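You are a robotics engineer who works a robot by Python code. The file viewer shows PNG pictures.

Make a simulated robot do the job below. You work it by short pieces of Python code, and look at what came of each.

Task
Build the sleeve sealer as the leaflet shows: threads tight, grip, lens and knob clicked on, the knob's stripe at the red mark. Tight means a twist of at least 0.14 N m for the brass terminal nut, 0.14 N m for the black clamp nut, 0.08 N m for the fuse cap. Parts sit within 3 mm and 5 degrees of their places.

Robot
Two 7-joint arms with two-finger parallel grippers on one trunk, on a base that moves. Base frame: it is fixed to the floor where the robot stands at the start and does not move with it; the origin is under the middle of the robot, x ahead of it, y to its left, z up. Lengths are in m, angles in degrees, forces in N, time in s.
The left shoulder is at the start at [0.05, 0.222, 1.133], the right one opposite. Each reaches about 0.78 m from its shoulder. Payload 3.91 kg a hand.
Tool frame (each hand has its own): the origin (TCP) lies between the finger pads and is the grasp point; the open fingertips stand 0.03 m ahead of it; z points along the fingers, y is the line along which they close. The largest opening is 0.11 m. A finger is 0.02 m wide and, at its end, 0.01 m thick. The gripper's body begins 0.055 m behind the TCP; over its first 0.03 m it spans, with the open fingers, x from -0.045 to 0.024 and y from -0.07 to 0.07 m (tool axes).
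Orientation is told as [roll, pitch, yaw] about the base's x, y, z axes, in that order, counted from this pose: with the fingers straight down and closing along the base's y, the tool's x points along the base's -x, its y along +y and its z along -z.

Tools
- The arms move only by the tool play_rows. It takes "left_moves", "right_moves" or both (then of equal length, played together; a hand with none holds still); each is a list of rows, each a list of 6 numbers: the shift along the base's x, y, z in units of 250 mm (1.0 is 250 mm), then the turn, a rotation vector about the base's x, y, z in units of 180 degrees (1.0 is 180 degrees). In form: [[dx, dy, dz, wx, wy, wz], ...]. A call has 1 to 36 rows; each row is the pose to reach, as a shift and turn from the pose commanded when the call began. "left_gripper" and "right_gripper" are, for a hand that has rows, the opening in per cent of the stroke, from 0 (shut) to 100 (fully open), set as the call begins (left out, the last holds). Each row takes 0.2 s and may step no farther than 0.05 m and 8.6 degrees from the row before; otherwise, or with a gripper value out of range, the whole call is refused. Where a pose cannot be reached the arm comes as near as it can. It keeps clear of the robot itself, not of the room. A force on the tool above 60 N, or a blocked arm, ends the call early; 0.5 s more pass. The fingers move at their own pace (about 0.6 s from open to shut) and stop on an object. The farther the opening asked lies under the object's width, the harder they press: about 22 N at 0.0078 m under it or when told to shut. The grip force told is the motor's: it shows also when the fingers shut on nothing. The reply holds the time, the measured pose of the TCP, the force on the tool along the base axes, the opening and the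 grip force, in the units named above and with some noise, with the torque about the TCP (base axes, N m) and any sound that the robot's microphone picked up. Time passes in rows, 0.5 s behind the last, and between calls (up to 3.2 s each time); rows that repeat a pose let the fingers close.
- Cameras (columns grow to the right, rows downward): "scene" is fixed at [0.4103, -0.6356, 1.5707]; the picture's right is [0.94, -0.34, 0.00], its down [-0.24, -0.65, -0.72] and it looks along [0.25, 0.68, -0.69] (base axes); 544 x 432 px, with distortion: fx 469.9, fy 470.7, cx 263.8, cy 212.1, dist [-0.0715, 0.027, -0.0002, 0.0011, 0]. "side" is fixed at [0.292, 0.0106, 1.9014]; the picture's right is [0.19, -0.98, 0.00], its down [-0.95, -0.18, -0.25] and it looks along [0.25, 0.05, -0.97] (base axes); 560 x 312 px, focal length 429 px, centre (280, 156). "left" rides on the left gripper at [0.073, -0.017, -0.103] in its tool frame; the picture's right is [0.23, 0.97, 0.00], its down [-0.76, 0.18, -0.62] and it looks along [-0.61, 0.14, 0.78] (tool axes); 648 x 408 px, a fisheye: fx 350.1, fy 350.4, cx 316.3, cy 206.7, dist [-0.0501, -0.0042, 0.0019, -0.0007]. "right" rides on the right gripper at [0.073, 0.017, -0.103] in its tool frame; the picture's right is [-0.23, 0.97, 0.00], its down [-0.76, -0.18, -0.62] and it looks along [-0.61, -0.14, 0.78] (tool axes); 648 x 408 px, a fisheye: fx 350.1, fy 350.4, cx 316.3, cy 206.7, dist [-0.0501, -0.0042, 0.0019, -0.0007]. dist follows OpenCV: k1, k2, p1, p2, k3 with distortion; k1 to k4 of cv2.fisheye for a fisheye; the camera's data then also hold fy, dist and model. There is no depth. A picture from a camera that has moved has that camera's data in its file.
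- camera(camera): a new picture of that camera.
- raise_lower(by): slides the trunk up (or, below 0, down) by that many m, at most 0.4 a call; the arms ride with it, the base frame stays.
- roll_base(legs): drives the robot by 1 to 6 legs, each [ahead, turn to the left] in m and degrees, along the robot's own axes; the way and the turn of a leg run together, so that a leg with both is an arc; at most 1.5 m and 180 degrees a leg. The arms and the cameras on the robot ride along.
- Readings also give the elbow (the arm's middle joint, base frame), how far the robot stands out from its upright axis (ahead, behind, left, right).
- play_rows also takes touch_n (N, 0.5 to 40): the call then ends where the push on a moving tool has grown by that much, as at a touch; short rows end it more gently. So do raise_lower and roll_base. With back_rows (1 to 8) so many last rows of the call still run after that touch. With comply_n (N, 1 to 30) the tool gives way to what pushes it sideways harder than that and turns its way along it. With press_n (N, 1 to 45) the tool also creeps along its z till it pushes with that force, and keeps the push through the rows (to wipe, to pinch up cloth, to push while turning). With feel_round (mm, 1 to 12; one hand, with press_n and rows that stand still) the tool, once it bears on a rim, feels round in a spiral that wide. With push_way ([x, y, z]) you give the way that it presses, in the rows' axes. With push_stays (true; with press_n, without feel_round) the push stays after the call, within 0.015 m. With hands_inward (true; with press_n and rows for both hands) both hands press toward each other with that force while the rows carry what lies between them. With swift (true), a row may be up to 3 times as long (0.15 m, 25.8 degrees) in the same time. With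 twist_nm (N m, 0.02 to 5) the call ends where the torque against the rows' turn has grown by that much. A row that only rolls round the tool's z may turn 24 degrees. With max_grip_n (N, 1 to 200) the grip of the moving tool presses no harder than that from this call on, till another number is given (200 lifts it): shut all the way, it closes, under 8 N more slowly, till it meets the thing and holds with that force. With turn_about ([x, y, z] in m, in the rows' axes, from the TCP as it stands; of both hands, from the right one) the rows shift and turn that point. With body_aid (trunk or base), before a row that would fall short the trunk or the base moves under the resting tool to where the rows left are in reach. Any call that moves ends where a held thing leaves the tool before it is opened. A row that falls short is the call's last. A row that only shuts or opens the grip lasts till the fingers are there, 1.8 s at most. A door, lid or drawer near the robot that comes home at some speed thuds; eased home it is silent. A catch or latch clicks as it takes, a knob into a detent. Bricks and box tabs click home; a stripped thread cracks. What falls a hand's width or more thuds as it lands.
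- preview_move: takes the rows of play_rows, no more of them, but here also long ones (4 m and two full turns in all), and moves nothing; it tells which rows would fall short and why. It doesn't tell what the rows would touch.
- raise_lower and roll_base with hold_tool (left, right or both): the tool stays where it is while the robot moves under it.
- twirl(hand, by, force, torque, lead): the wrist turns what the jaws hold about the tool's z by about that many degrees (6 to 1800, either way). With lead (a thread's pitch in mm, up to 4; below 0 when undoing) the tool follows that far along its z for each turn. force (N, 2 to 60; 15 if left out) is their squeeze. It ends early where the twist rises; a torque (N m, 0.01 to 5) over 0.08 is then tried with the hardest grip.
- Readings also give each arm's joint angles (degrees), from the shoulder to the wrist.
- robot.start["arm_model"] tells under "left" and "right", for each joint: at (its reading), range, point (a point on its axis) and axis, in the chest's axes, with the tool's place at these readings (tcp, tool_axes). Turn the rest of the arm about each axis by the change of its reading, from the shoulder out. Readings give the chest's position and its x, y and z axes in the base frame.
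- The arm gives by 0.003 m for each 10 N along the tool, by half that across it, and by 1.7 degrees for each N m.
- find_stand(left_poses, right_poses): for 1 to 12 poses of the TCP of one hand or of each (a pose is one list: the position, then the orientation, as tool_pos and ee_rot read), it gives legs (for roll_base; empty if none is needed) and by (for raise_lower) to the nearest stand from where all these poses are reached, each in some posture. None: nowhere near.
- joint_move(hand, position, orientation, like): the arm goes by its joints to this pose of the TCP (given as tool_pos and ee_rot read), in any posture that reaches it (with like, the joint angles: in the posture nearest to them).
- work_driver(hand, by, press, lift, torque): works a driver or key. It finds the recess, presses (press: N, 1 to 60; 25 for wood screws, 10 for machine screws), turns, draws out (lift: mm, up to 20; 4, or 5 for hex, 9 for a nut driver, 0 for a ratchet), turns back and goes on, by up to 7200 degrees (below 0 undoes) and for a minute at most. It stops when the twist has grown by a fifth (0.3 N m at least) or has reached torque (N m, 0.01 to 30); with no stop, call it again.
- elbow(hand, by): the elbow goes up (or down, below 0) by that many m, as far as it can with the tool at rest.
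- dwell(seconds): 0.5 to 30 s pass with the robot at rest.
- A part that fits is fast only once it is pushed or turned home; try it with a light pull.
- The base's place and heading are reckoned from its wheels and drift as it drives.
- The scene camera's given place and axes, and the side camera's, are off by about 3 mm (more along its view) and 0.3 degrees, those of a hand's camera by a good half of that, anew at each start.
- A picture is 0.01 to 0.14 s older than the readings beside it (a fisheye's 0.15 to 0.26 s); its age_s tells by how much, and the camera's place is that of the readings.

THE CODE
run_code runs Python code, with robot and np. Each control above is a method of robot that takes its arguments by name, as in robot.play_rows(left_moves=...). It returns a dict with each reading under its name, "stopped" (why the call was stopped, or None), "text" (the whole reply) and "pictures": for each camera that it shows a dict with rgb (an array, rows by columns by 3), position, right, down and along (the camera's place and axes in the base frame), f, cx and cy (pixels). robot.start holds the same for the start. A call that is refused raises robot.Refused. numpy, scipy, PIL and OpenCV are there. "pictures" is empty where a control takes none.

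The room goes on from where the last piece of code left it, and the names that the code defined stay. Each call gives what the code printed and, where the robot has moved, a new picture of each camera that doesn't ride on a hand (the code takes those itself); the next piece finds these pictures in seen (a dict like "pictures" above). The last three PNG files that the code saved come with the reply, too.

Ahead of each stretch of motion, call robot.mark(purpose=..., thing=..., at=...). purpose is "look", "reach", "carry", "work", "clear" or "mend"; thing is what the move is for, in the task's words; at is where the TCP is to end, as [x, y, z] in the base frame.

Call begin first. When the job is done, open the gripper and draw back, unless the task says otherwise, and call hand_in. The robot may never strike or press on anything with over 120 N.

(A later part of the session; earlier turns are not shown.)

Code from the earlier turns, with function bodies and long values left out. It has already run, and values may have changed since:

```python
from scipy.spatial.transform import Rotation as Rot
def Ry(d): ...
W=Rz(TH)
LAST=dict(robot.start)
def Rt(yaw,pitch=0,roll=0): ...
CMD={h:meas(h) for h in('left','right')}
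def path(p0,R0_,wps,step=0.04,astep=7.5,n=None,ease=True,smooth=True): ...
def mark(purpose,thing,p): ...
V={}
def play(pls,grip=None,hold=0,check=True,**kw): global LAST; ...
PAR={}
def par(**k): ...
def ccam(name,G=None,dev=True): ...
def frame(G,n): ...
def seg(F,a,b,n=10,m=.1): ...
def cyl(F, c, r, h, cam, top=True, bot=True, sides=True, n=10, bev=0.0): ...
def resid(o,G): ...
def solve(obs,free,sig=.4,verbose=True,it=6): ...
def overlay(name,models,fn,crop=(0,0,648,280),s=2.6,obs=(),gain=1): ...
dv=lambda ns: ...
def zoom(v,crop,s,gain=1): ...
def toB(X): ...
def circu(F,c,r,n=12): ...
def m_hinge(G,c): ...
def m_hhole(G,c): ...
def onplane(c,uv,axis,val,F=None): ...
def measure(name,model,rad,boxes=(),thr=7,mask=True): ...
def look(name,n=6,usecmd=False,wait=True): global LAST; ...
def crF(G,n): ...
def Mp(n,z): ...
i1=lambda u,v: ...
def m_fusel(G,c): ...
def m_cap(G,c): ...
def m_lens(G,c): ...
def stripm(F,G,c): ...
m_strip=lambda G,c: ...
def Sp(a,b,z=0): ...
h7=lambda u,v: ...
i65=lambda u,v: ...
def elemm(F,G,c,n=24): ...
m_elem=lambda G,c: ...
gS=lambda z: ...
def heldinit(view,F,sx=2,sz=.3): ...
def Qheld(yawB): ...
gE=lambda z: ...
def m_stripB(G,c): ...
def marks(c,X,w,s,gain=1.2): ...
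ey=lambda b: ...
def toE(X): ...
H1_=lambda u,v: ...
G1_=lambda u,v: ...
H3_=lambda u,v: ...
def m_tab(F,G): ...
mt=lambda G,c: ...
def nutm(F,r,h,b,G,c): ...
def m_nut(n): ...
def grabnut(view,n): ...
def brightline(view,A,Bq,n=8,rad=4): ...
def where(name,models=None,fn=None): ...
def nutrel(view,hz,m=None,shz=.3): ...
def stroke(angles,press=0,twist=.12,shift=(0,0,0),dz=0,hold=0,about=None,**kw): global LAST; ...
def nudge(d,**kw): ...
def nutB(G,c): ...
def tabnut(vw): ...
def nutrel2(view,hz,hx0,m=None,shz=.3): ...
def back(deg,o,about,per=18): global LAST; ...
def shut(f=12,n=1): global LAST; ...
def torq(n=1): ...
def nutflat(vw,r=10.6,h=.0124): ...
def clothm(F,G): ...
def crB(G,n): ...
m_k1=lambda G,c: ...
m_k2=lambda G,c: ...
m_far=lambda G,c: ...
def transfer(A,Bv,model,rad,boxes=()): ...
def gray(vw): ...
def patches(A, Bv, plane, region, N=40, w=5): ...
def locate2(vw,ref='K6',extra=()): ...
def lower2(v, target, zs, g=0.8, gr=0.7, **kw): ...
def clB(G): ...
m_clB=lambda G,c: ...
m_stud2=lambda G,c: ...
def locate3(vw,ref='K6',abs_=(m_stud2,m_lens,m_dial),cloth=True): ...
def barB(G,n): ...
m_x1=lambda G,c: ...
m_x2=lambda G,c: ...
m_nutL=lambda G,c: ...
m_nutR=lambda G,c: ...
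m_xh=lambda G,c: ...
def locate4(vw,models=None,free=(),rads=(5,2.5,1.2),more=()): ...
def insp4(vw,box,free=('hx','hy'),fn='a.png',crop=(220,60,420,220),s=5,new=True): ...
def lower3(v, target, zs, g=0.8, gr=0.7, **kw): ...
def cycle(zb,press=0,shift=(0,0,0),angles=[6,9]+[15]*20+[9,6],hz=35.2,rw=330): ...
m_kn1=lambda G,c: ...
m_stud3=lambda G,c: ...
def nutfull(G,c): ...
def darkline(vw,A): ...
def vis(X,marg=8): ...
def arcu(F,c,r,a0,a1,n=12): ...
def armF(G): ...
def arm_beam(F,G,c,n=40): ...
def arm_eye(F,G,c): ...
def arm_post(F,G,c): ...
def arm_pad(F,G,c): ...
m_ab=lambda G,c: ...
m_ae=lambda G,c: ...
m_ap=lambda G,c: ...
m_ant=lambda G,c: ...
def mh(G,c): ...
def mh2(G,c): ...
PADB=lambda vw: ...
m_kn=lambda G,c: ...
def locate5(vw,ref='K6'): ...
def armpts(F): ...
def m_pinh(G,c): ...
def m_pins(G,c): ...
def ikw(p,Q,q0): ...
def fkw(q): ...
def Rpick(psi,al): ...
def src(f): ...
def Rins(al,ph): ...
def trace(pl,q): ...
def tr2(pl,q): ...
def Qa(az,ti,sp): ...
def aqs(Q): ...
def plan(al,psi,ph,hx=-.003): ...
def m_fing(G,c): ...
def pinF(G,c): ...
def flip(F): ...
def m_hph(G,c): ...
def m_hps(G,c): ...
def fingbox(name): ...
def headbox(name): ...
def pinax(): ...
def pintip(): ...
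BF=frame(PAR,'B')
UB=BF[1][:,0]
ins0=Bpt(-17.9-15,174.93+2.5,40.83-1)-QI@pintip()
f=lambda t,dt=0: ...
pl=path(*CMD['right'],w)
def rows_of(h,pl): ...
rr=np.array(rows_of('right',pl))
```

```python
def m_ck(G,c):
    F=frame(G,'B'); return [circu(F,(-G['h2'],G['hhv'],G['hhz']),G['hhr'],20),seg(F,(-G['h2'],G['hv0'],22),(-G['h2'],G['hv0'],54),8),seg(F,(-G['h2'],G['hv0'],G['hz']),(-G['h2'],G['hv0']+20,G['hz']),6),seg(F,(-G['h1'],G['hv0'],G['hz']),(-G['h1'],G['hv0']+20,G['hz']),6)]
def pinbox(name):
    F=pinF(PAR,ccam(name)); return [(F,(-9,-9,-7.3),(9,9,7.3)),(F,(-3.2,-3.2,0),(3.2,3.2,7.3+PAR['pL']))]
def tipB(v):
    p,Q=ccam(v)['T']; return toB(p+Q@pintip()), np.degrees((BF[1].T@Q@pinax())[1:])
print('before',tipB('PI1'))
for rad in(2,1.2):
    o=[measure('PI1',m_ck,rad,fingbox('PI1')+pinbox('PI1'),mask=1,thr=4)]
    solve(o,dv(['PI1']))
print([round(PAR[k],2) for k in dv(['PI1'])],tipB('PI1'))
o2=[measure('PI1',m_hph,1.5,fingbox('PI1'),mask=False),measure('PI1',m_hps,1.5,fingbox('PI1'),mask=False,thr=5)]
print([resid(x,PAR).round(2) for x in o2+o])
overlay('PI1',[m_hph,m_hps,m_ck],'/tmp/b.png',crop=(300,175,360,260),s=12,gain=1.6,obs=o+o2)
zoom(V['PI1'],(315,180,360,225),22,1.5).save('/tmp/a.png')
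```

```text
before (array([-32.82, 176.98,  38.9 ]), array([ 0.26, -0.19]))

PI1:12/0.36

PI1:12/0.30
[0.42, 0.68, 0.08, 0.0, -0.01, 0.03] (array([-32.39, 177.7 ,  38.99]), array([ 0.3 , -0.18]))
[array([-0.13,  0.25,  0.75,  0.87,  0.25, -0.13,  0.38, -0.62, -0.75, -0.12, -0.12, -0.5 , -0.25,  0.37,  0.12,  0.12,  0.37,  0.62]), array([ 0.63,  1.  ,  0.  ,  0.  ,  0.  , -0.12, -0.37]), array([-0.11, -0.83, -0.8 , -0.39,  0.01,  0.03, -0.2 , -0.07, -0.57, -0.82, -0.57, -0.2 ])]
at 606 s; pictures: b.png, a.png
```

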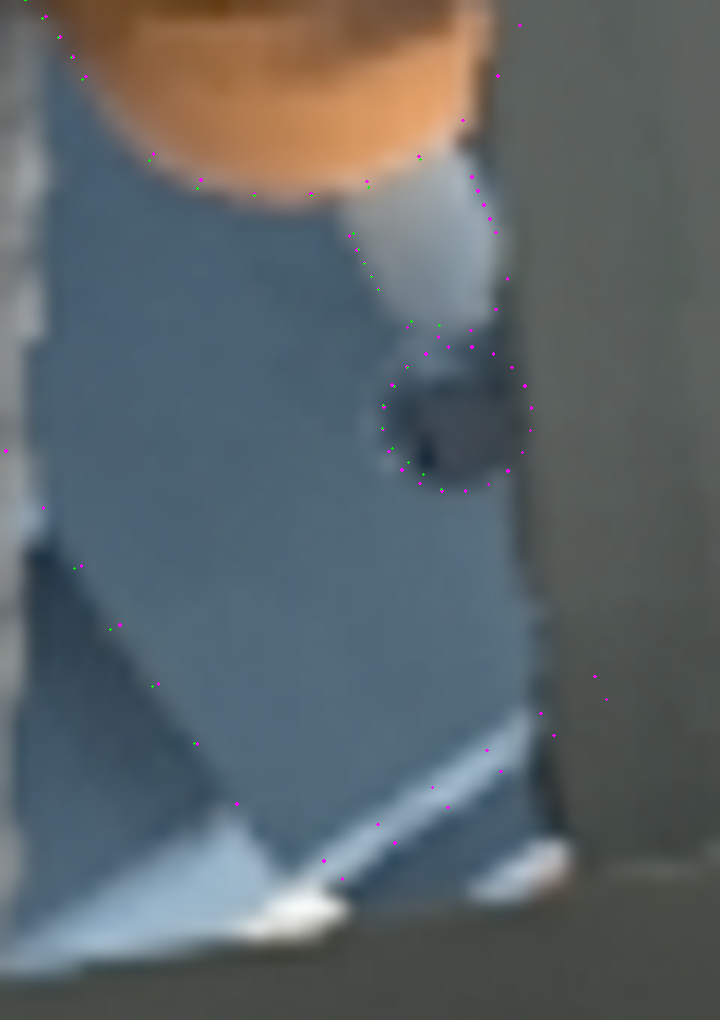

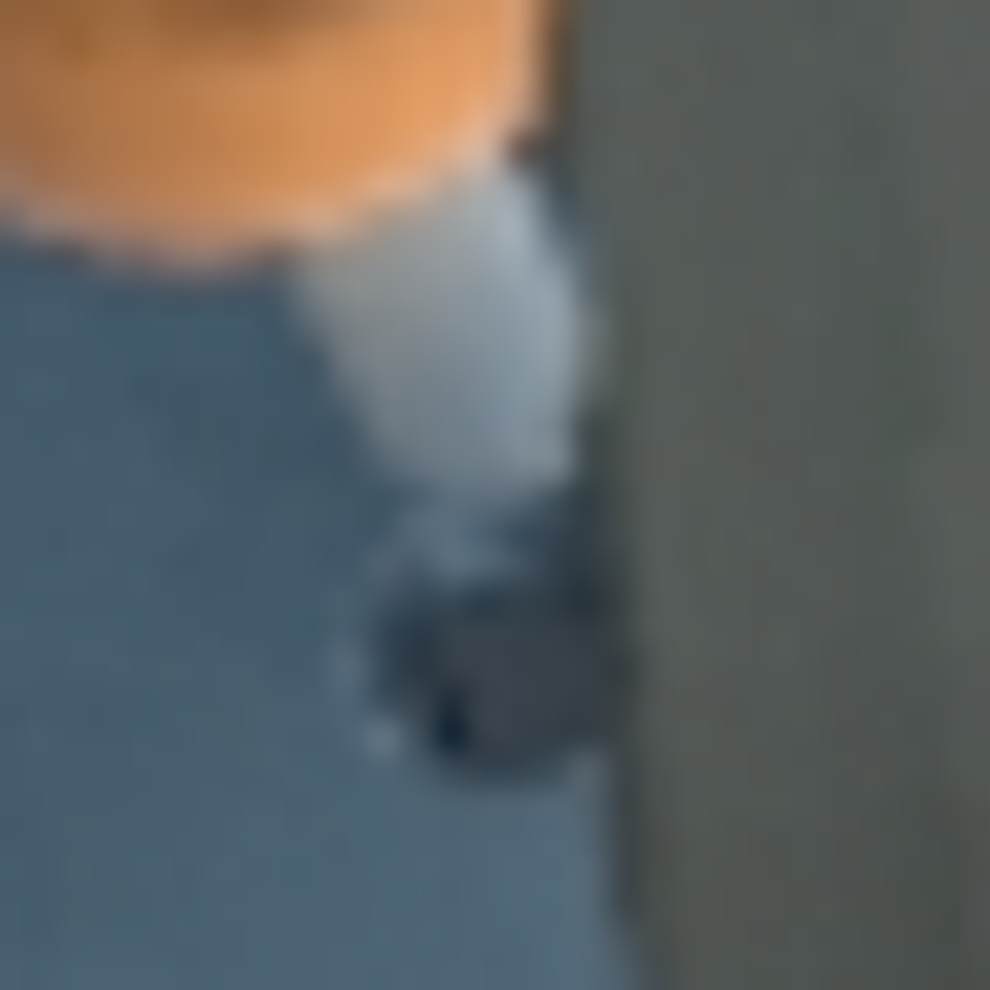

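```python
def m_front(G,c):
    F=frame(G,'B'); u=G['fu']
    return [seg(F,(u,60,G['fz1']),(u,196,G['fz1']),14),seg(F,(u,90,G['fz0']),(u,196,G['fz0']),12),seg(F,(u,G['fv'],-52),(u,G['fv'],-2),6),
            seg(F,(u,G['lv0']+3,G['lz0']),(u,G['lv1']-3,G['lz0']),12),seg(F,(u,G['lv0']+3,G['lz1']),(u,G['lv1']-3,G['lz1']),12),
            seg(F,(u,G['lv0'],G['lz0']),(u,G['lv0'],G['lz1']),6),seg(F,(u,G['lv1'],G['lz0']),(u,G['lv1'],G['lz1']),6)]
c=ccam('PI1'); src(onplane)
```

```text
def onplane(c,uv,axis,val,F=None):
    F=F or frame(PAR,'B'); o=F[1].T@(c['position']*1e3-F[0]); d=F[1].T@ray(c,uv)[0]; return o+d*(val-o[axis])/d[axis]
at 606 s; pictures: none, as the robot has not moved
```

```python
print([(k,round(PAR[k],2)) for k in PAR if k in('du0','du1','dv0','dv1','dz','e0','e1')])
for nm,uv in dict(l1=(553,156),l2=(594,203),l3=(323,398),l4=(301,344),b1=(553,118),b2=(646,222),b3=(272,326),t2=(300,452)).items():
    print(nm,onplane(c,np.array(uv)/2-.25,0,-48).round(1))
```

```text
[('dz', 1.3)]
l1 [-48.  190.1 -43.4]
l2 [-48.  190.9 -19.1]
l3 [-48.   88.8 -19.3]
l4 [-48.   88.5 -42.3]
b1 [-48.  198.  -57.8]
b2 [-48.  199.3  -3.5]
b3 [-48.   80.2 -57.4]
t2 [-48.   73.7  -8.8]
at 606 s; pictures: none, as the robot has not moved
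```

```python
par(fu=(-48,.01),fz1=(-2,2),fz0=(-57.5,2),fv=(198.7,2),lv0=(88.6,2),lv1=(190.5,2),lz0=(-43,2),lz1=(-19.2,2))
FR=['fz1','fz0','fv','lv0','lv1','lz0','lz1']
for rad in(3,1.5):
    oF=[measure('PI1',m_front,rad,fingbox('PI1')+pinbox('PI1'),mask=2,thr=4)]; solve(oF,FR)
oI1=o+oF
overlay('PI1',[m_front],'/tmp/a.png',crop=(100,40,380,260),s=4,obs=oF)
def aim(v,tipt,g=.85,gr=.6):
    t,a=tipB(v); pc,Qc=CMD['right']; p_,Q_=ccam(v)['T']
    rv=gr*np.cross(Q_@pinax(),UB); Q2=Rot.from_rotvec(rv).as_matrix()@Qc
    d=np.array(tipt)-t; d[1:]*=g
    return pc+Qc@pintip()-Q2@pintip()+BF[1]@d*1e-3,Q2,d
p2,Q2,d=aim('PI1',(-21,174.93,40.83),g=.9); print(d)
mark('carry','hinge pin',p2)
r=play({'right':[(p2-UB*.006,Q2),(p2-UB*.002,Q2),(p2,Q2)]},touch_n=3)
look('PI2')
def locpin(v):
    print('by readings',tipB(v))
    for rad in(2.5,1.2):
        o=[measure(v,m,rad,fingbox(v)+pinbox(v),mask=1,thr=4) for m in(m_ck,m_front)]; solve(o,dv([v]),verbose=rad<2)
    print([round(PAR[k],2) for k in dv([v])],tipB(v))
    o2=[measure(v,m_hph,1.5,fingbox(v),mask=False),measure(v,m_hps,1.5,fingbox(v),mask=False,thr=5)]
    print([resid(x,PAR).round(1) for x in o2+o[:1]])
    overlay(v,[m_hph,m_hps,m_ck],'/tmp/b.png',crop=(290,135,365,260),s=9,gain=1.6,obs=o+o2)
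    zoom(V[v],(315,180,360,225),22,1.5).save('/tmp/c.png')
    return o
oI2=locpin('PI2')
```

```text
fz1=-1.61(0.12) fz0=-58.83(0.11) fv=199.14(0.10) lv0=88.65(0.12) lv1=190.18(0.10) lz0=-43.50(0.10) lz1=-18.95(0.09)
PI1:64/0.08
fz1=-1.51(0.09) fz0=-58.84(0.11) fv=199.16(0.10) lv0=88.63(0.12) lv1=190.18(0.10) lz0=-43.50(0.10) lz1=-18.95(0.09)
PI1:63/0.11
[11.39 -2.49  1.66]
t 606.5 stopped: None
right pos [0.44 0.27 0.93] d_cmd mm [ 0.3 -0.4 -2. ] drot [0.05 0.42 0.1 ] F [-0.6  0.9 -0.5] T [ 0.01 -0.   -0.01] open 0.0166 grip 21.5 q [85.1, -13.4, -116.9, 111.0, -143.9, 85.9, -22.0]
  >> right joints allow a turn about the tool's z of: [220.0, -160.0]
PI2 read [443.03 273.29 932.24] vs cmd mm [ 0.11 -0.04 -2.27] rot [ 0.02  0.35 -0.06] F ['right_mean force: [0.02, -0.02, -0.29]']
by readings (array([-21.48, 174.83,  38.81]), array([-0.24, -0.24]))

PI2:6/0.76  PI2:66/0.10
[0.06, -0.35, 0.28, -0.04, 0.05, -0.04] (array([-21.43, 174.42,  39.03]), array([-0.28, -0.29]))
[array([ 0.7,  0.4, -0.7, -0.3,  0.1,  0. ,  0.9, -0.6, -0.7, -0.3, -0.7, -0.5, -0.2,  0.4,  0.1,  0. ,  0.4,  0.6]), array([ 0.6,  0.1, -0.1, -0.1,  0. , -0.1, -0.4]), array([-0.8, -0.7, -1.3, -0.8, -0.4, -0.5])]
at 607 s; pictures: scene, side, a.png, b.png, c.png
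```

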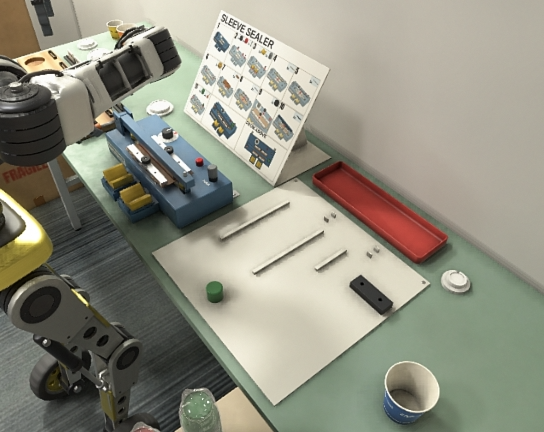

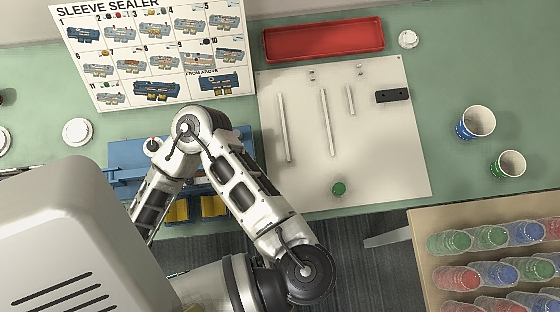

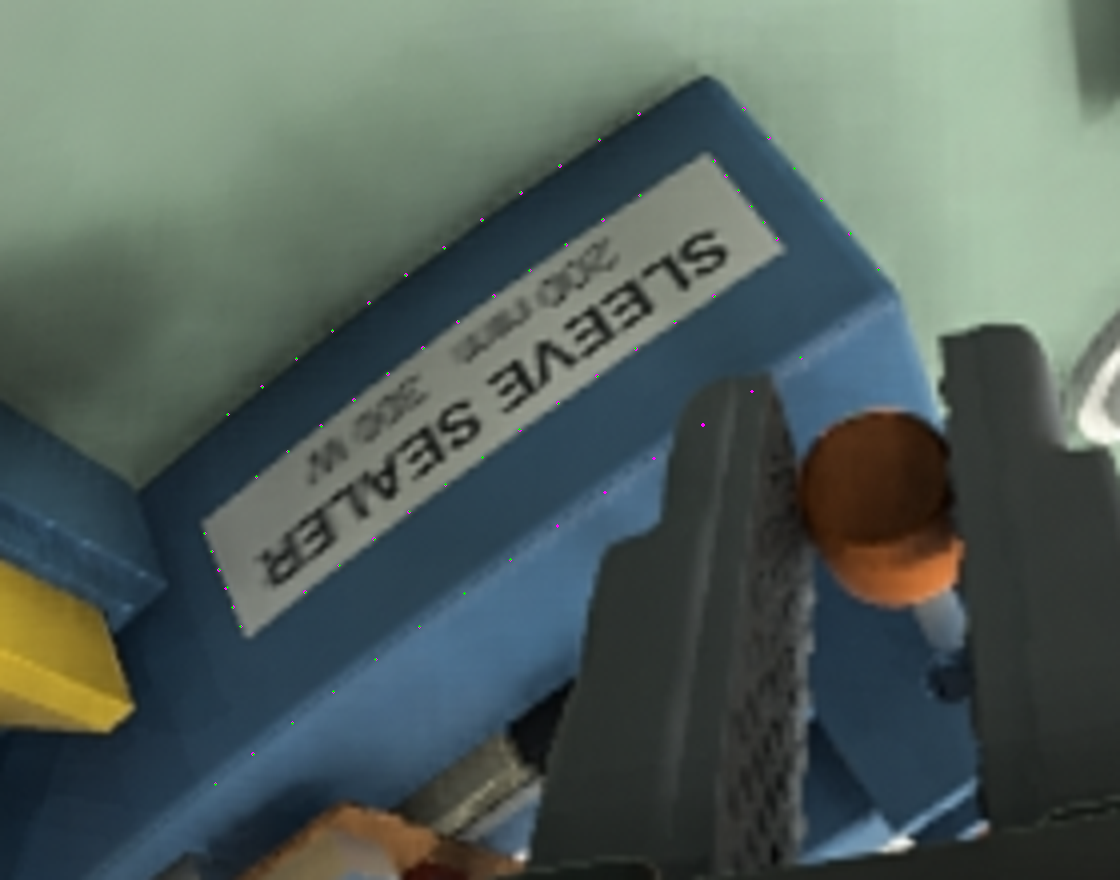

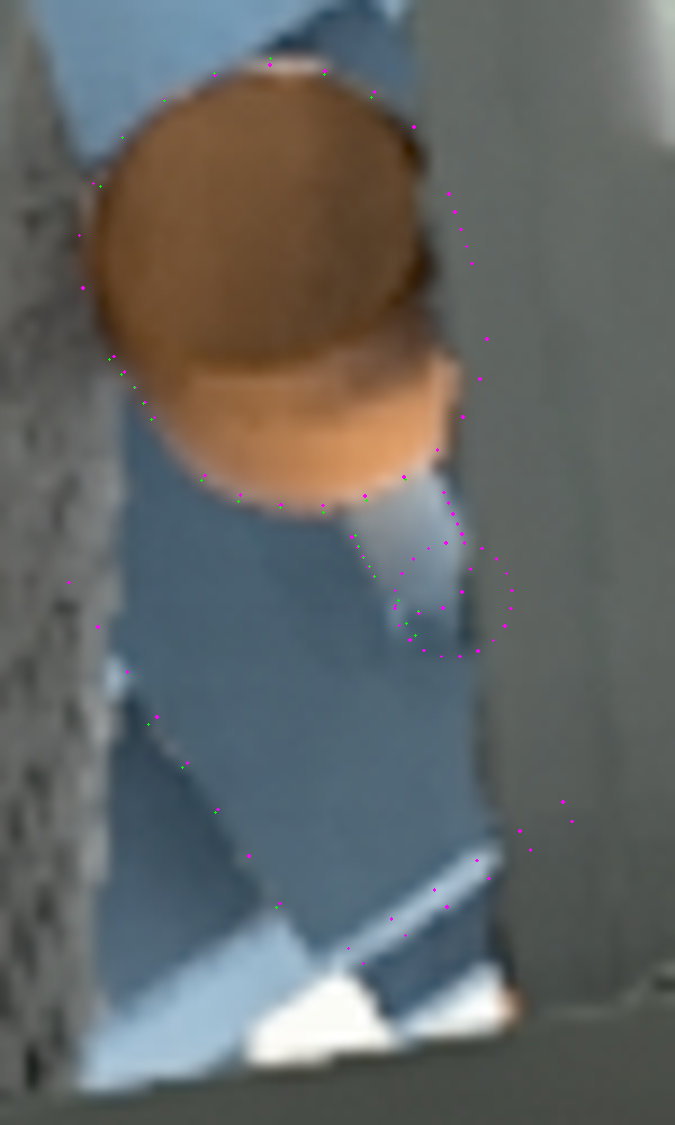

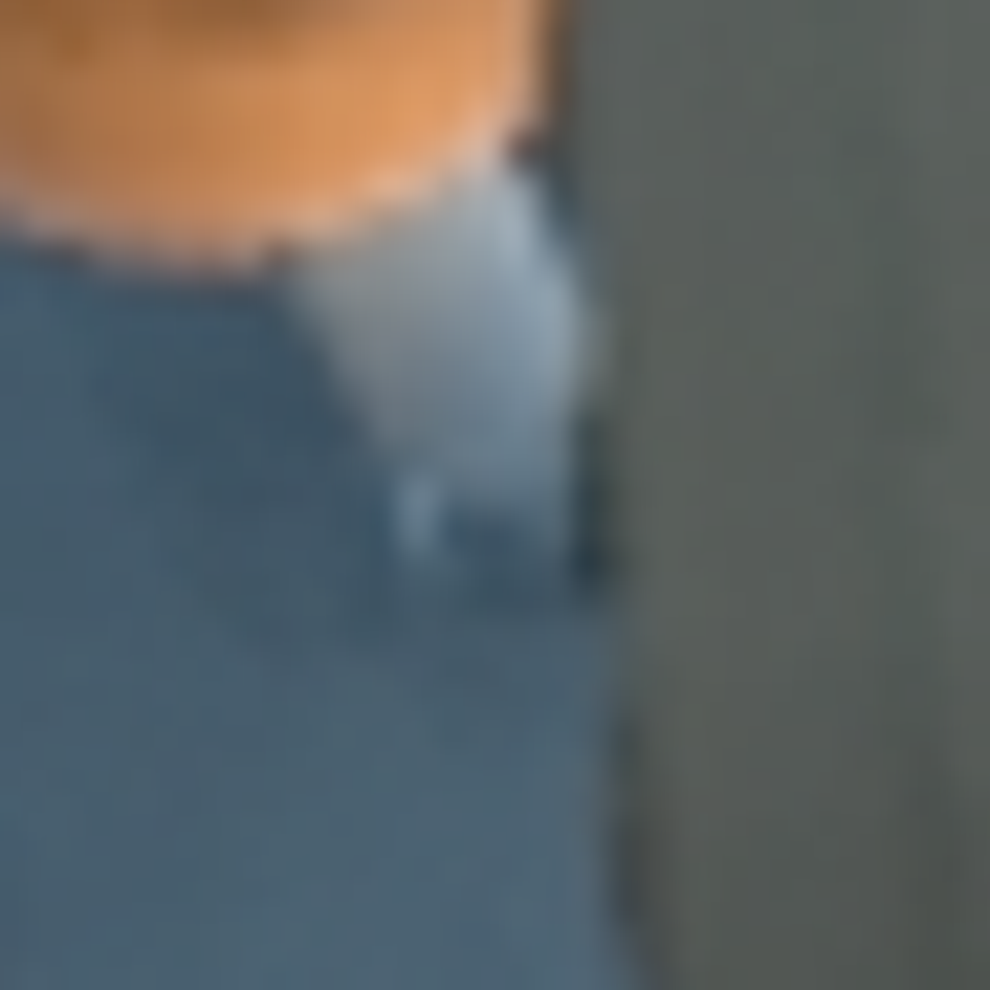

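```python
p2,Q2,d=aim('PI2',(-20.0,174.95,40.6),g=1,gr=0); print(d)
r=play({'right':[(p2,Q2)]},touch_n=3)
look('PI3'); oI3=locpin('PI3')
```

```text
[1.43 0.53 1.57]
t 607.7 stopped: None
right pos [0.45 0.27 0.93] d_cmd mm [ 0.7  0.5 -1.3] drot [ 0.08  0.51 -0.09] F [-0.   0.6  0.5] T [-0.03 -0.    0.  ] open 0.0166 grip 22.3 q [85.4, -13.2, -116.6, 111.0, -143.5, 85.9, -22.3]
  >> right joints allow a turn about the tool's z of: [220.0, -160.0]
PI3 read [444.56 273.7  934.84] vs cmd mm [ 0.21 -0.18 -1.23] rot [ 0.05  0.29 -0.04] F ['right_mean force: [-0.23, -0.19, 0.2]']
by readings (array([-19.93, 175.26,  41.49]), array([-0.22, -0.18]))

PI3:10/0.36  PI3:68/0.13
[-0.4, 0.0, 0.25, -0.06, 0.02, -0.02] (array([-20.33, 175.22,  41.72]), array([-0.24, -0.2 ]))
[array([ 0.8,  0.4,  0.9, -0.6, -0.8, -0.9,  0.8, -0.6, -0.7, -0.2,  0. , -0.5, -0.1,  0.4,  0.3,  0. ,  0.3,  0.5]), array([ 0.4, -0.3, -0.2, -0.5, -0.4,  0.1, -0.1]), array([ 0.6, -0.2, -0.1, -0.4, -0.3,  0.5,  0.5,  0.4,  0. , -0.1])]
at 608 s; pictures: scene, side, b.png, c.png
```

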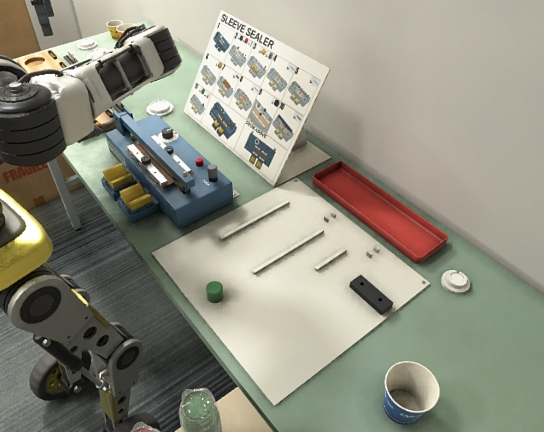

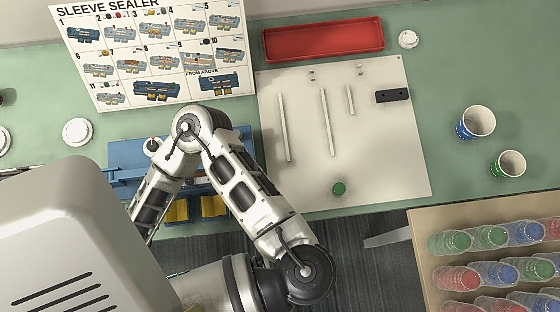

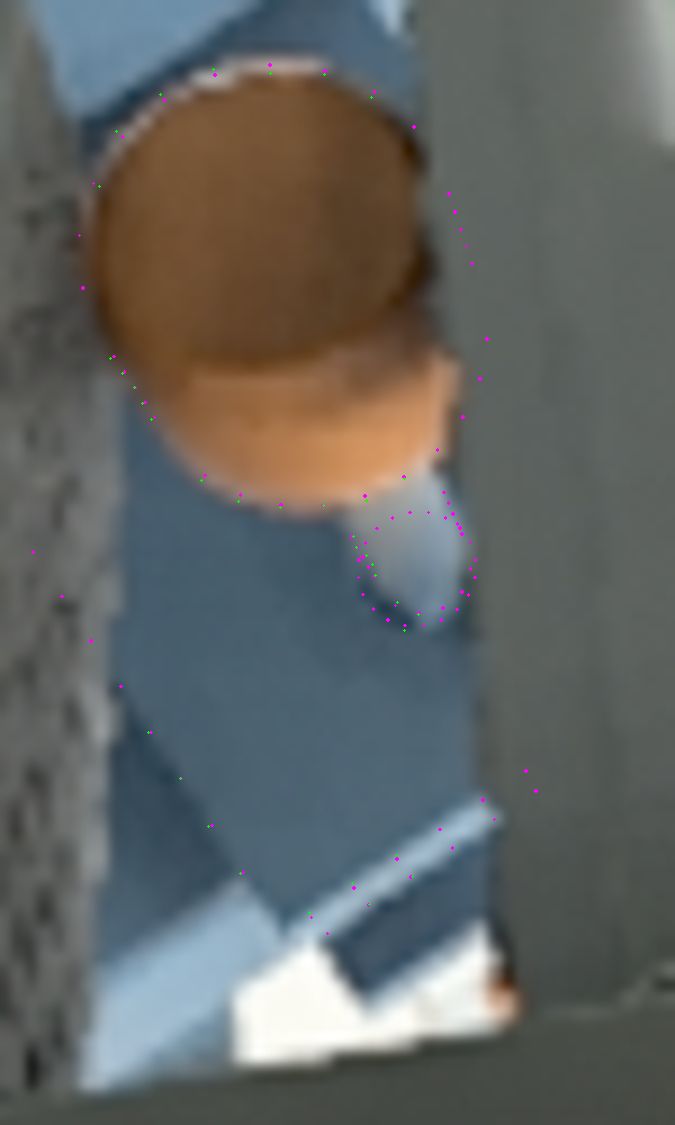

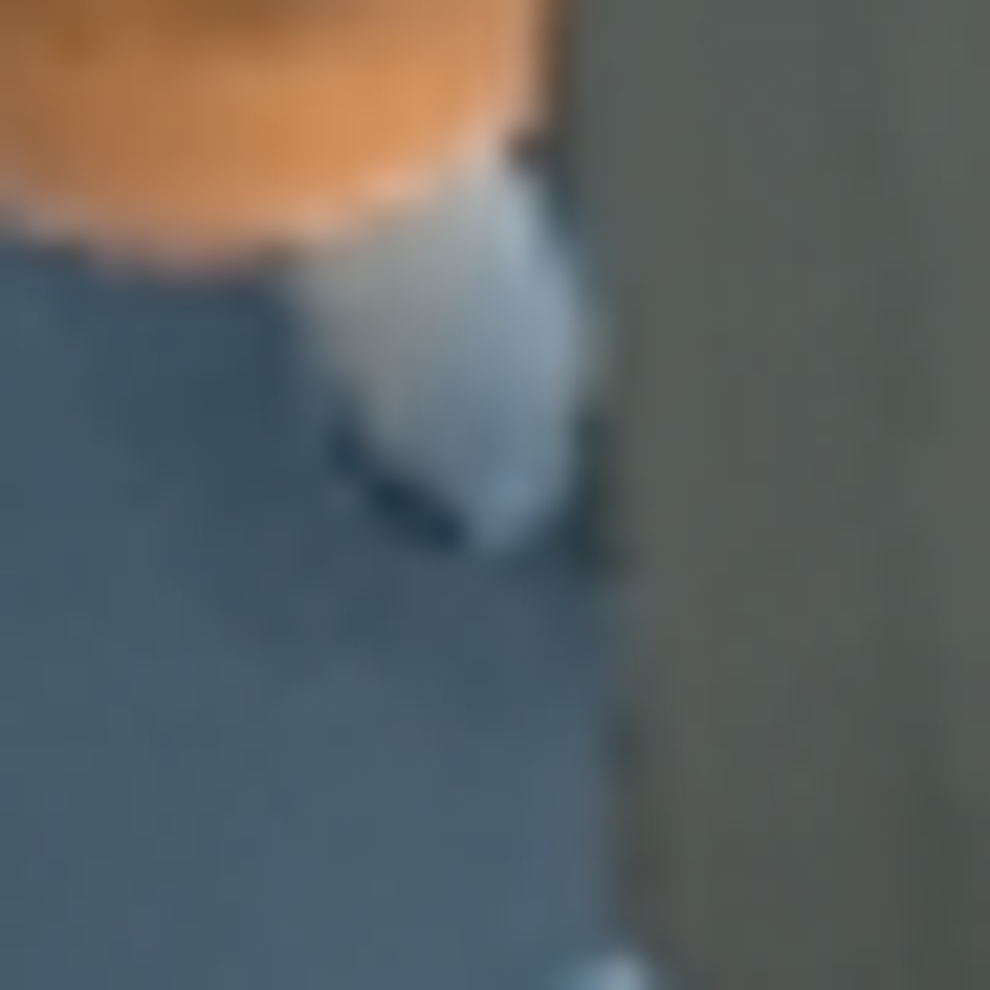

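```python
pc,Qc=CMD['right']; b0=pc+BF[1]@np.array([0,-.3,-1.5])*1e-3
mark('work','hinge pin',b0+UB*.0425)
r=play({'right':[(b0+UB*x*1e-3,Qc) for x in(1,3,5,7,9.5,12,14)]},touch_n=4)
look('PI4'); oI4=locpin('PI4')
```

```text
t 609.9 stopped: None
right pos [0.46 0.27 0.93] d_cmd mm [-1.5  0.9 -0.1] drot [0.1  0.3  0.16] F [-0.7  0.7  0.9] T [ 0.01  0.02 -0.02] open 0.0166 grip 21.5 q [86.0, -11.8, -116.9, 110.2, -143.8, 83.8, -23.4]
  >> right joints allow a turn about the tool's z of: [220.0, -160.0]
PI4 read [456.47 273.97 933.85] vs cmd mm [-1.88  0.3  -0.72] rot [0.14 0.32 0.04] F ['right_mean force: [0.08, 0.07, -0.17]']
by readings (array([ -8.04, 175.56,  40.48]), array([-0.14, -0.21]))

PI4:13/0.38  PI4:67/0.17
[0.84, -0.45, -0.21, -0.06, 0.01, -0.01] (array([ -7.21, 175.08,  40.25]), array([-0.15, -0.22]))
[array([ 0.9,  0.4,  0.9, -0.6, -0.7,  1.1,  0.8, -0.7, -0.8, -0.1,  0. , -0.5, -0.1,  0.6,  0.4, -0.1,  0.1,  0.5]), array([-0.1,  0.1,  0. , -0.4, -0.6]), array([ 0.1,  0. , -0.7,  1. , -0.8, -0.8,  0.3,  0.4,  0.3,  0.4, -0.9, -0.4, -0.6])]
at 610 s; pictures: scene, side, b.png, c.png
```

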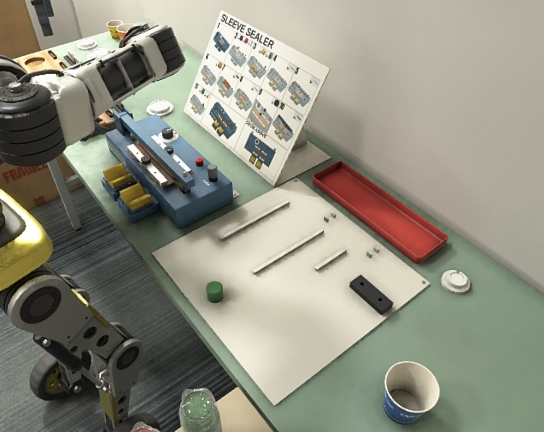

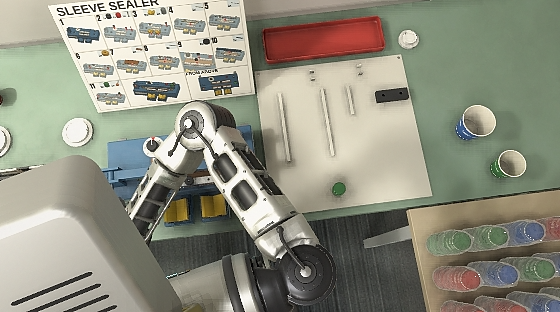

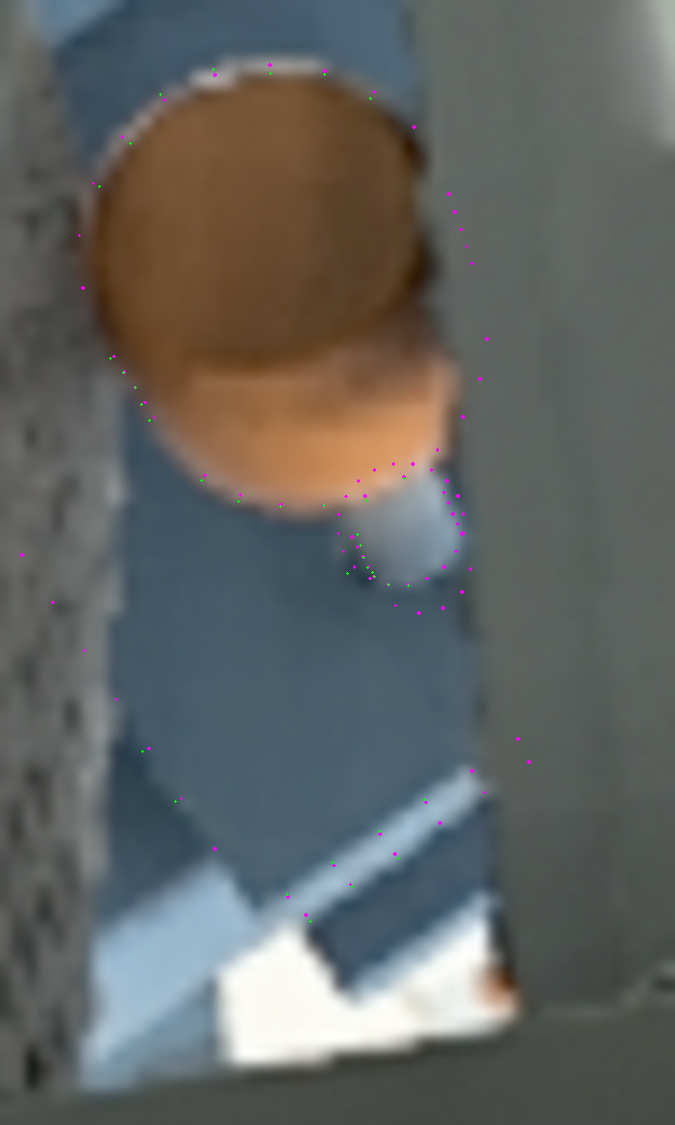

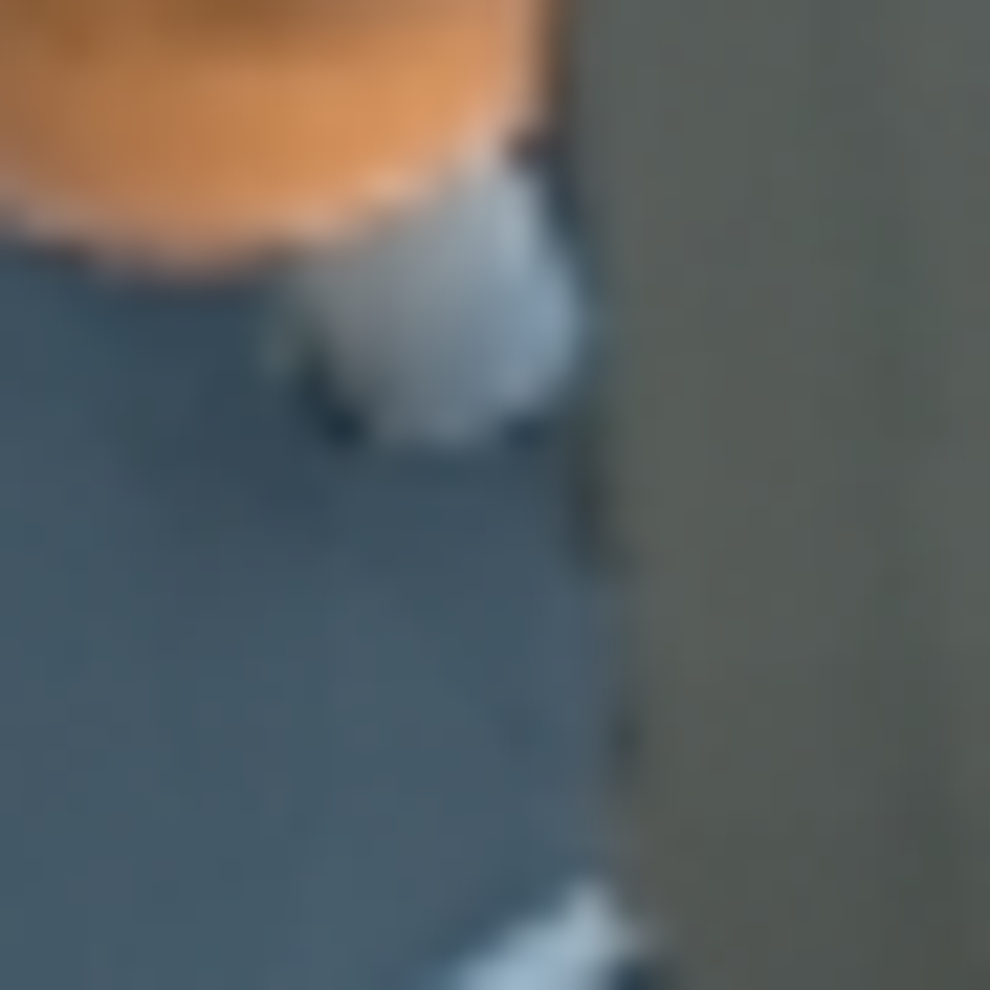

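```python
pc,Qc=CMD['right']; b0=pc+BF[1]@np.array([0,-.1,.2])*1e-3
r=play({'right':[(b0+UB*x*1e-3,Qc) for x in(3,7,11,15,18,21,24,26.5,28.5,30,31.2)]},touch_n=4)
print([l for l in r['text'].split('\n') if 'heard' in l or 'sound' in l or 'click' in l])
look('PI5'); oI5=locpin('PI5')
p,Q=ccam('PI5')['T']; print('head underside u_B',toB(p+Q@(pintip()-pinax()*PAR['pL']*1e-3)))
```

```text
t 612.8 stopped: None
right pos [0.49 0.27 0.93] d_cmd mm [-2.7  0.3 -1.1] drot [0.08 0.51 0.31] F [-4.5  0.7 -0.1] T [-0.    0.03  0.13] open 0.0166 grip 21.6 q [87.3, -8.3, -117.0, 108.2, -143.7, 78.8, -26.7]
  >> right joints allow a turn about the tool's z of: [220.0, -160.0]
[]
PI5 read [487.14 273.47 933.95] vs cmd mm [-2.41 -0.31 -0.82] rot [0.05 0.58 0.38] F ['right_mean force: [-3.24, -0.5, -0.33]']
by readings (array([ 22.53, 175.22,  40.26]), array([ 0.2 , -0.47]))

PI5:9/0.07  PI5:64/0.30
[0.51, 0.32, 0.09, 0.08, 0.04, -0.01] (array([ 23.03, 175.55,  40.32]), array([ 0.19, -0.51]))
[array([-0.7, -1.3, -0.7, -0.6, -0.8,  0.9,  0.9, -0.5, -0.6,  0.1,  0.1, -0.5, -0.1,  1. ,  0.8, -0.5,  0.5,  0.5]), array([0.5]), array([-0.1,  0. , -0.1,  0. ,  0. ,  0.3,  0.2, -0.3, -0.1])]
head underside u_B [-17.36 175.41  40.68]
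at 613 s; pictures: scene, side, b.png, c.png
```

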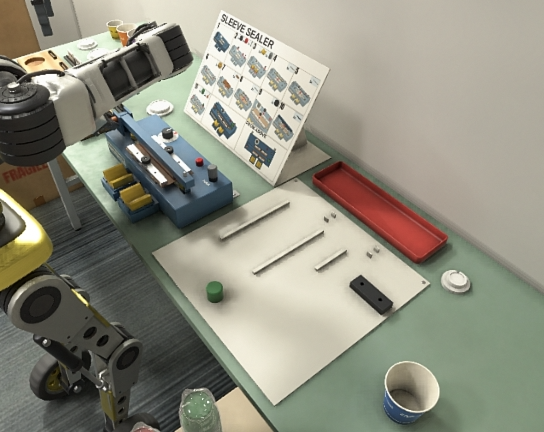

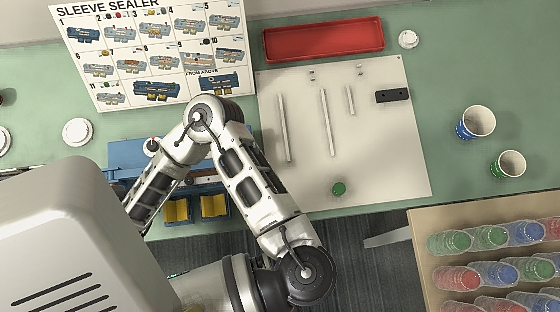

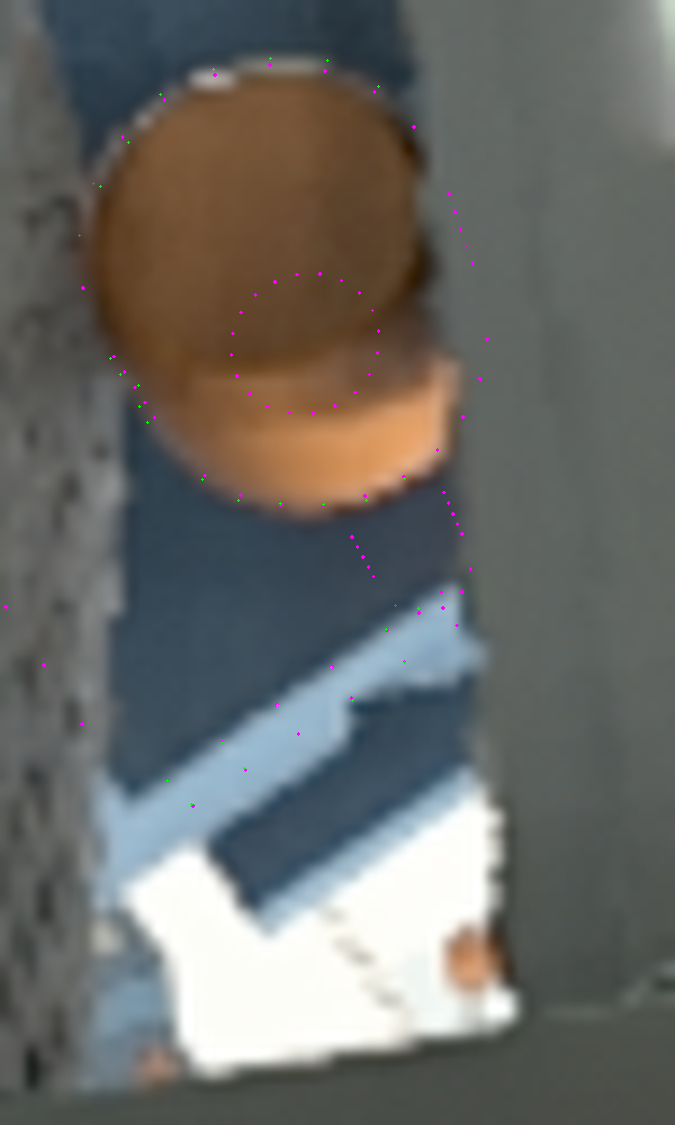

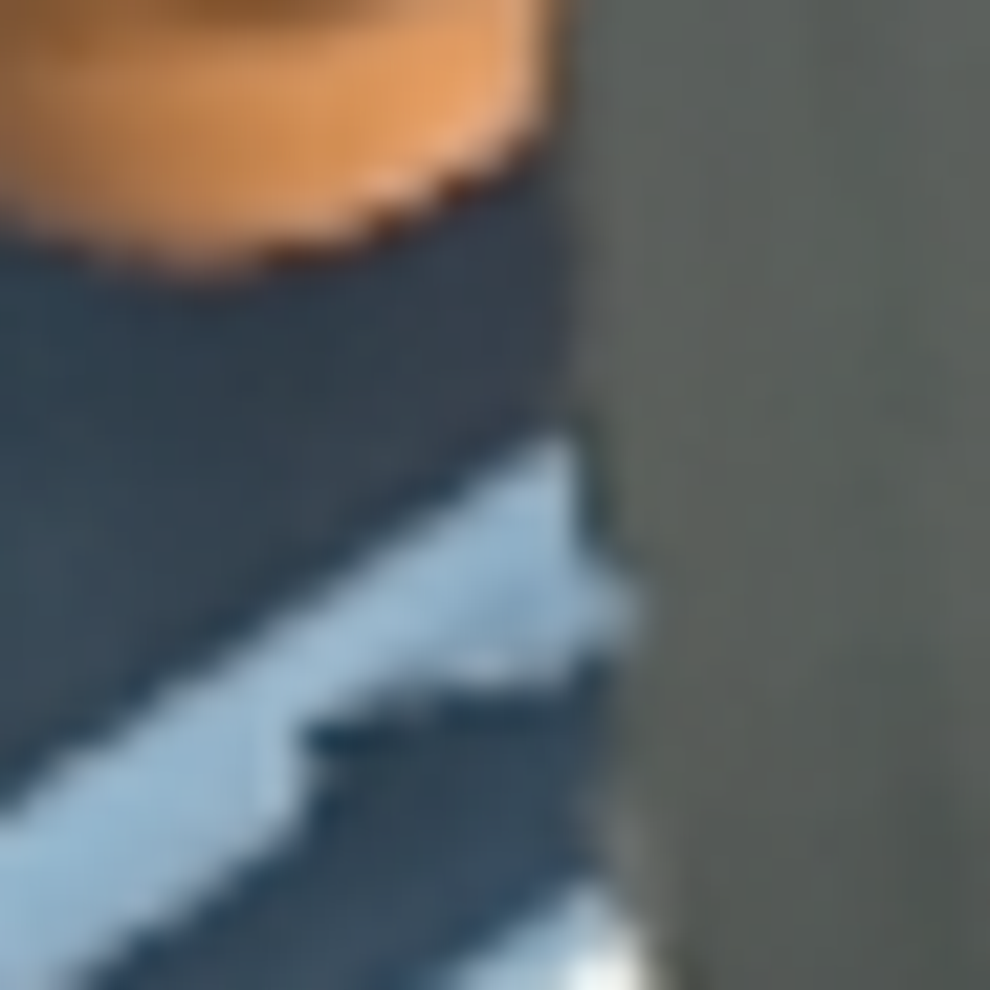

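```python
print({k:round(PAR[k],2) for k in PAR if k.startswith('green')},PAR['Mz'])
pc,Qc=CMD['right']; back=pc-Qc[:,2]*.035-UB*.005
QG=Rt(-85); gp=Mp('green',0); gh=gp+[0,0,.030+.008+.040]
ai=aqs(Qc); print(ai)
w=[(np.array([.50,.19,1.02]),Qa(35,28,-55)),(np.array([.54,.0,1.02]),Qa(35,8,-85)),(np.array([.51,-.17,.975]),Rt(-75)),(gh,QG)]
pl=path(back,Qc,w); qs,e=tr2(pl,np.array(LAST['right_joint angles'])); print(len(pl),e); print(qs[::2]); print(qs[-1])
pl0=[(pc,Qc),(pc-Qc[:,2]*.004-UB*.002,Qc),(pc-Qc[:,2]*.017-UB*.004,Qc),(back,Qc)]
print(robot.preview_move(right_moves=rows_of('right',pl0+pl))['text'])
```

```text
{'greenu': 449.35, 'greenv': -253.72, 'greenr': 15.66, 'greenh': 28.77} 823.4982321526761
(np.float64(30.486880170027096), np.float64(42.415780788109146), np.float64(-38.79728748194384))
18 1.7146390960049609e-06
[[  92.04   -4.38 -110.34  117.71 -136.36   84.06  -25.69]
 [  95.61   11.64 -101.02  124.3  -120.89   80.24  -31.41]
 [  95.51   25.34  -99.31  128.48 -112.3    79.42  -31.86]
 [  95.84   40.91  -98.72  131.37 -103.6    79.18  -34.96]
 [  96.42   55.83  -98.9   132.85  -95.94   80.64  -38.83]
 [  95.72   71.28 -101.07  136.07  -95.96   81.92  -41.08]
 [  93.2    85.68 -104.06  136.73  -98.41   81.66  -44.44]
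 [  89.25   98.13 -108.1   136.67 -103.88   77.12  -48.96]
 [  84.27  107.38 -114.88  135.87 -111.62   68.1   -51.73]]
[  83.3   108.77 -116.6   135.4  -113.27   65.91  -51.93]
every row is in reach
at 613 s; pictures: scene, side
```

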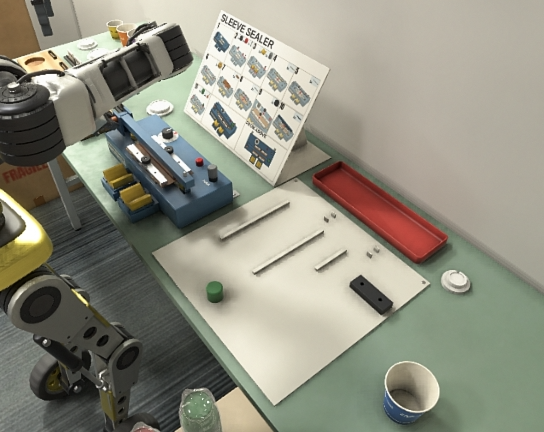

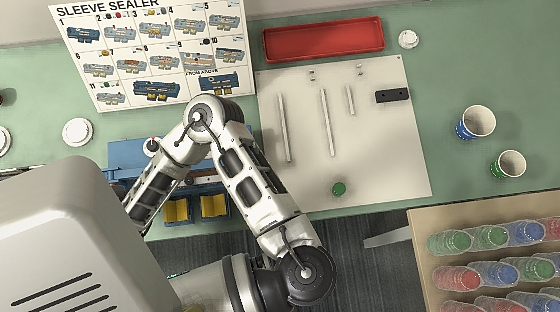

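```python
mark('clear','hinge pin',back)
r=play({'right':[(pc,Qc)]+pl0},{'right':.046})
look('PI6',wait=False)
for rad in(2.5,1.2):
    o=[measure('PI6',m,rad,fingbox('PI6'),mask=1,thr=4) for m in(m_front,)]; solve(o,dv(['PI6']),verbose=rad<2)
par(qu=(-25.2,3),qv=(174.93,.3),qz=(40.6,.3))
def m_pinin(G,c):
    B=frame(G,'B'); F=(B[0]+B[1]@np.array([G['qu'],G['qv'],G['qz']]),B[1]@Ry(-90)); return cyl(F,(0,0,-G['phh']),G['phr'],2*G['phh'],c,bev=1.2,n=10)
for rad in(3,1.5):
    o=[measure('PI6',m_pinin,rad,fingbox('PI6'),mask=1)]; solve(o,['qu','qv','qz'],verbose=rad<2)
overlay('PI6',[m_pinin,m_hinge],'/tmp/a.png',crop=(200,20,460,240),s=4.5,gain=1.4,obs=o)
```

```text
t 615.0 stopped: None
right pos [0.47 0.26 0.96] d_cmd mm [ 1.3 -0.8 -0.7] drot [0.04 0.11 0.06] F [ 0.1 -0.4  0.6] T [-0.03  0.04  0.  ] open 0.0458 grip 0.0 q [89.7, -8.5, -114.0, 114.9, -141.1, 84.9, -24.4]
  >> right joints allow a turn about the tool's z of: [220.0, -90.0]
PI6 read [465.05 260.91 959.86] vs cmd mm [ 0.84 -0.86 -0.75] rot [-0.06  0.11  0.06] F []

PI6:60/0.24
qu=-27.38(0.43) qv=175.38(0.08) qz=41.15(0.22)
PI6:30/0.25
at 615 s; pictures: scene, side, a.png
```

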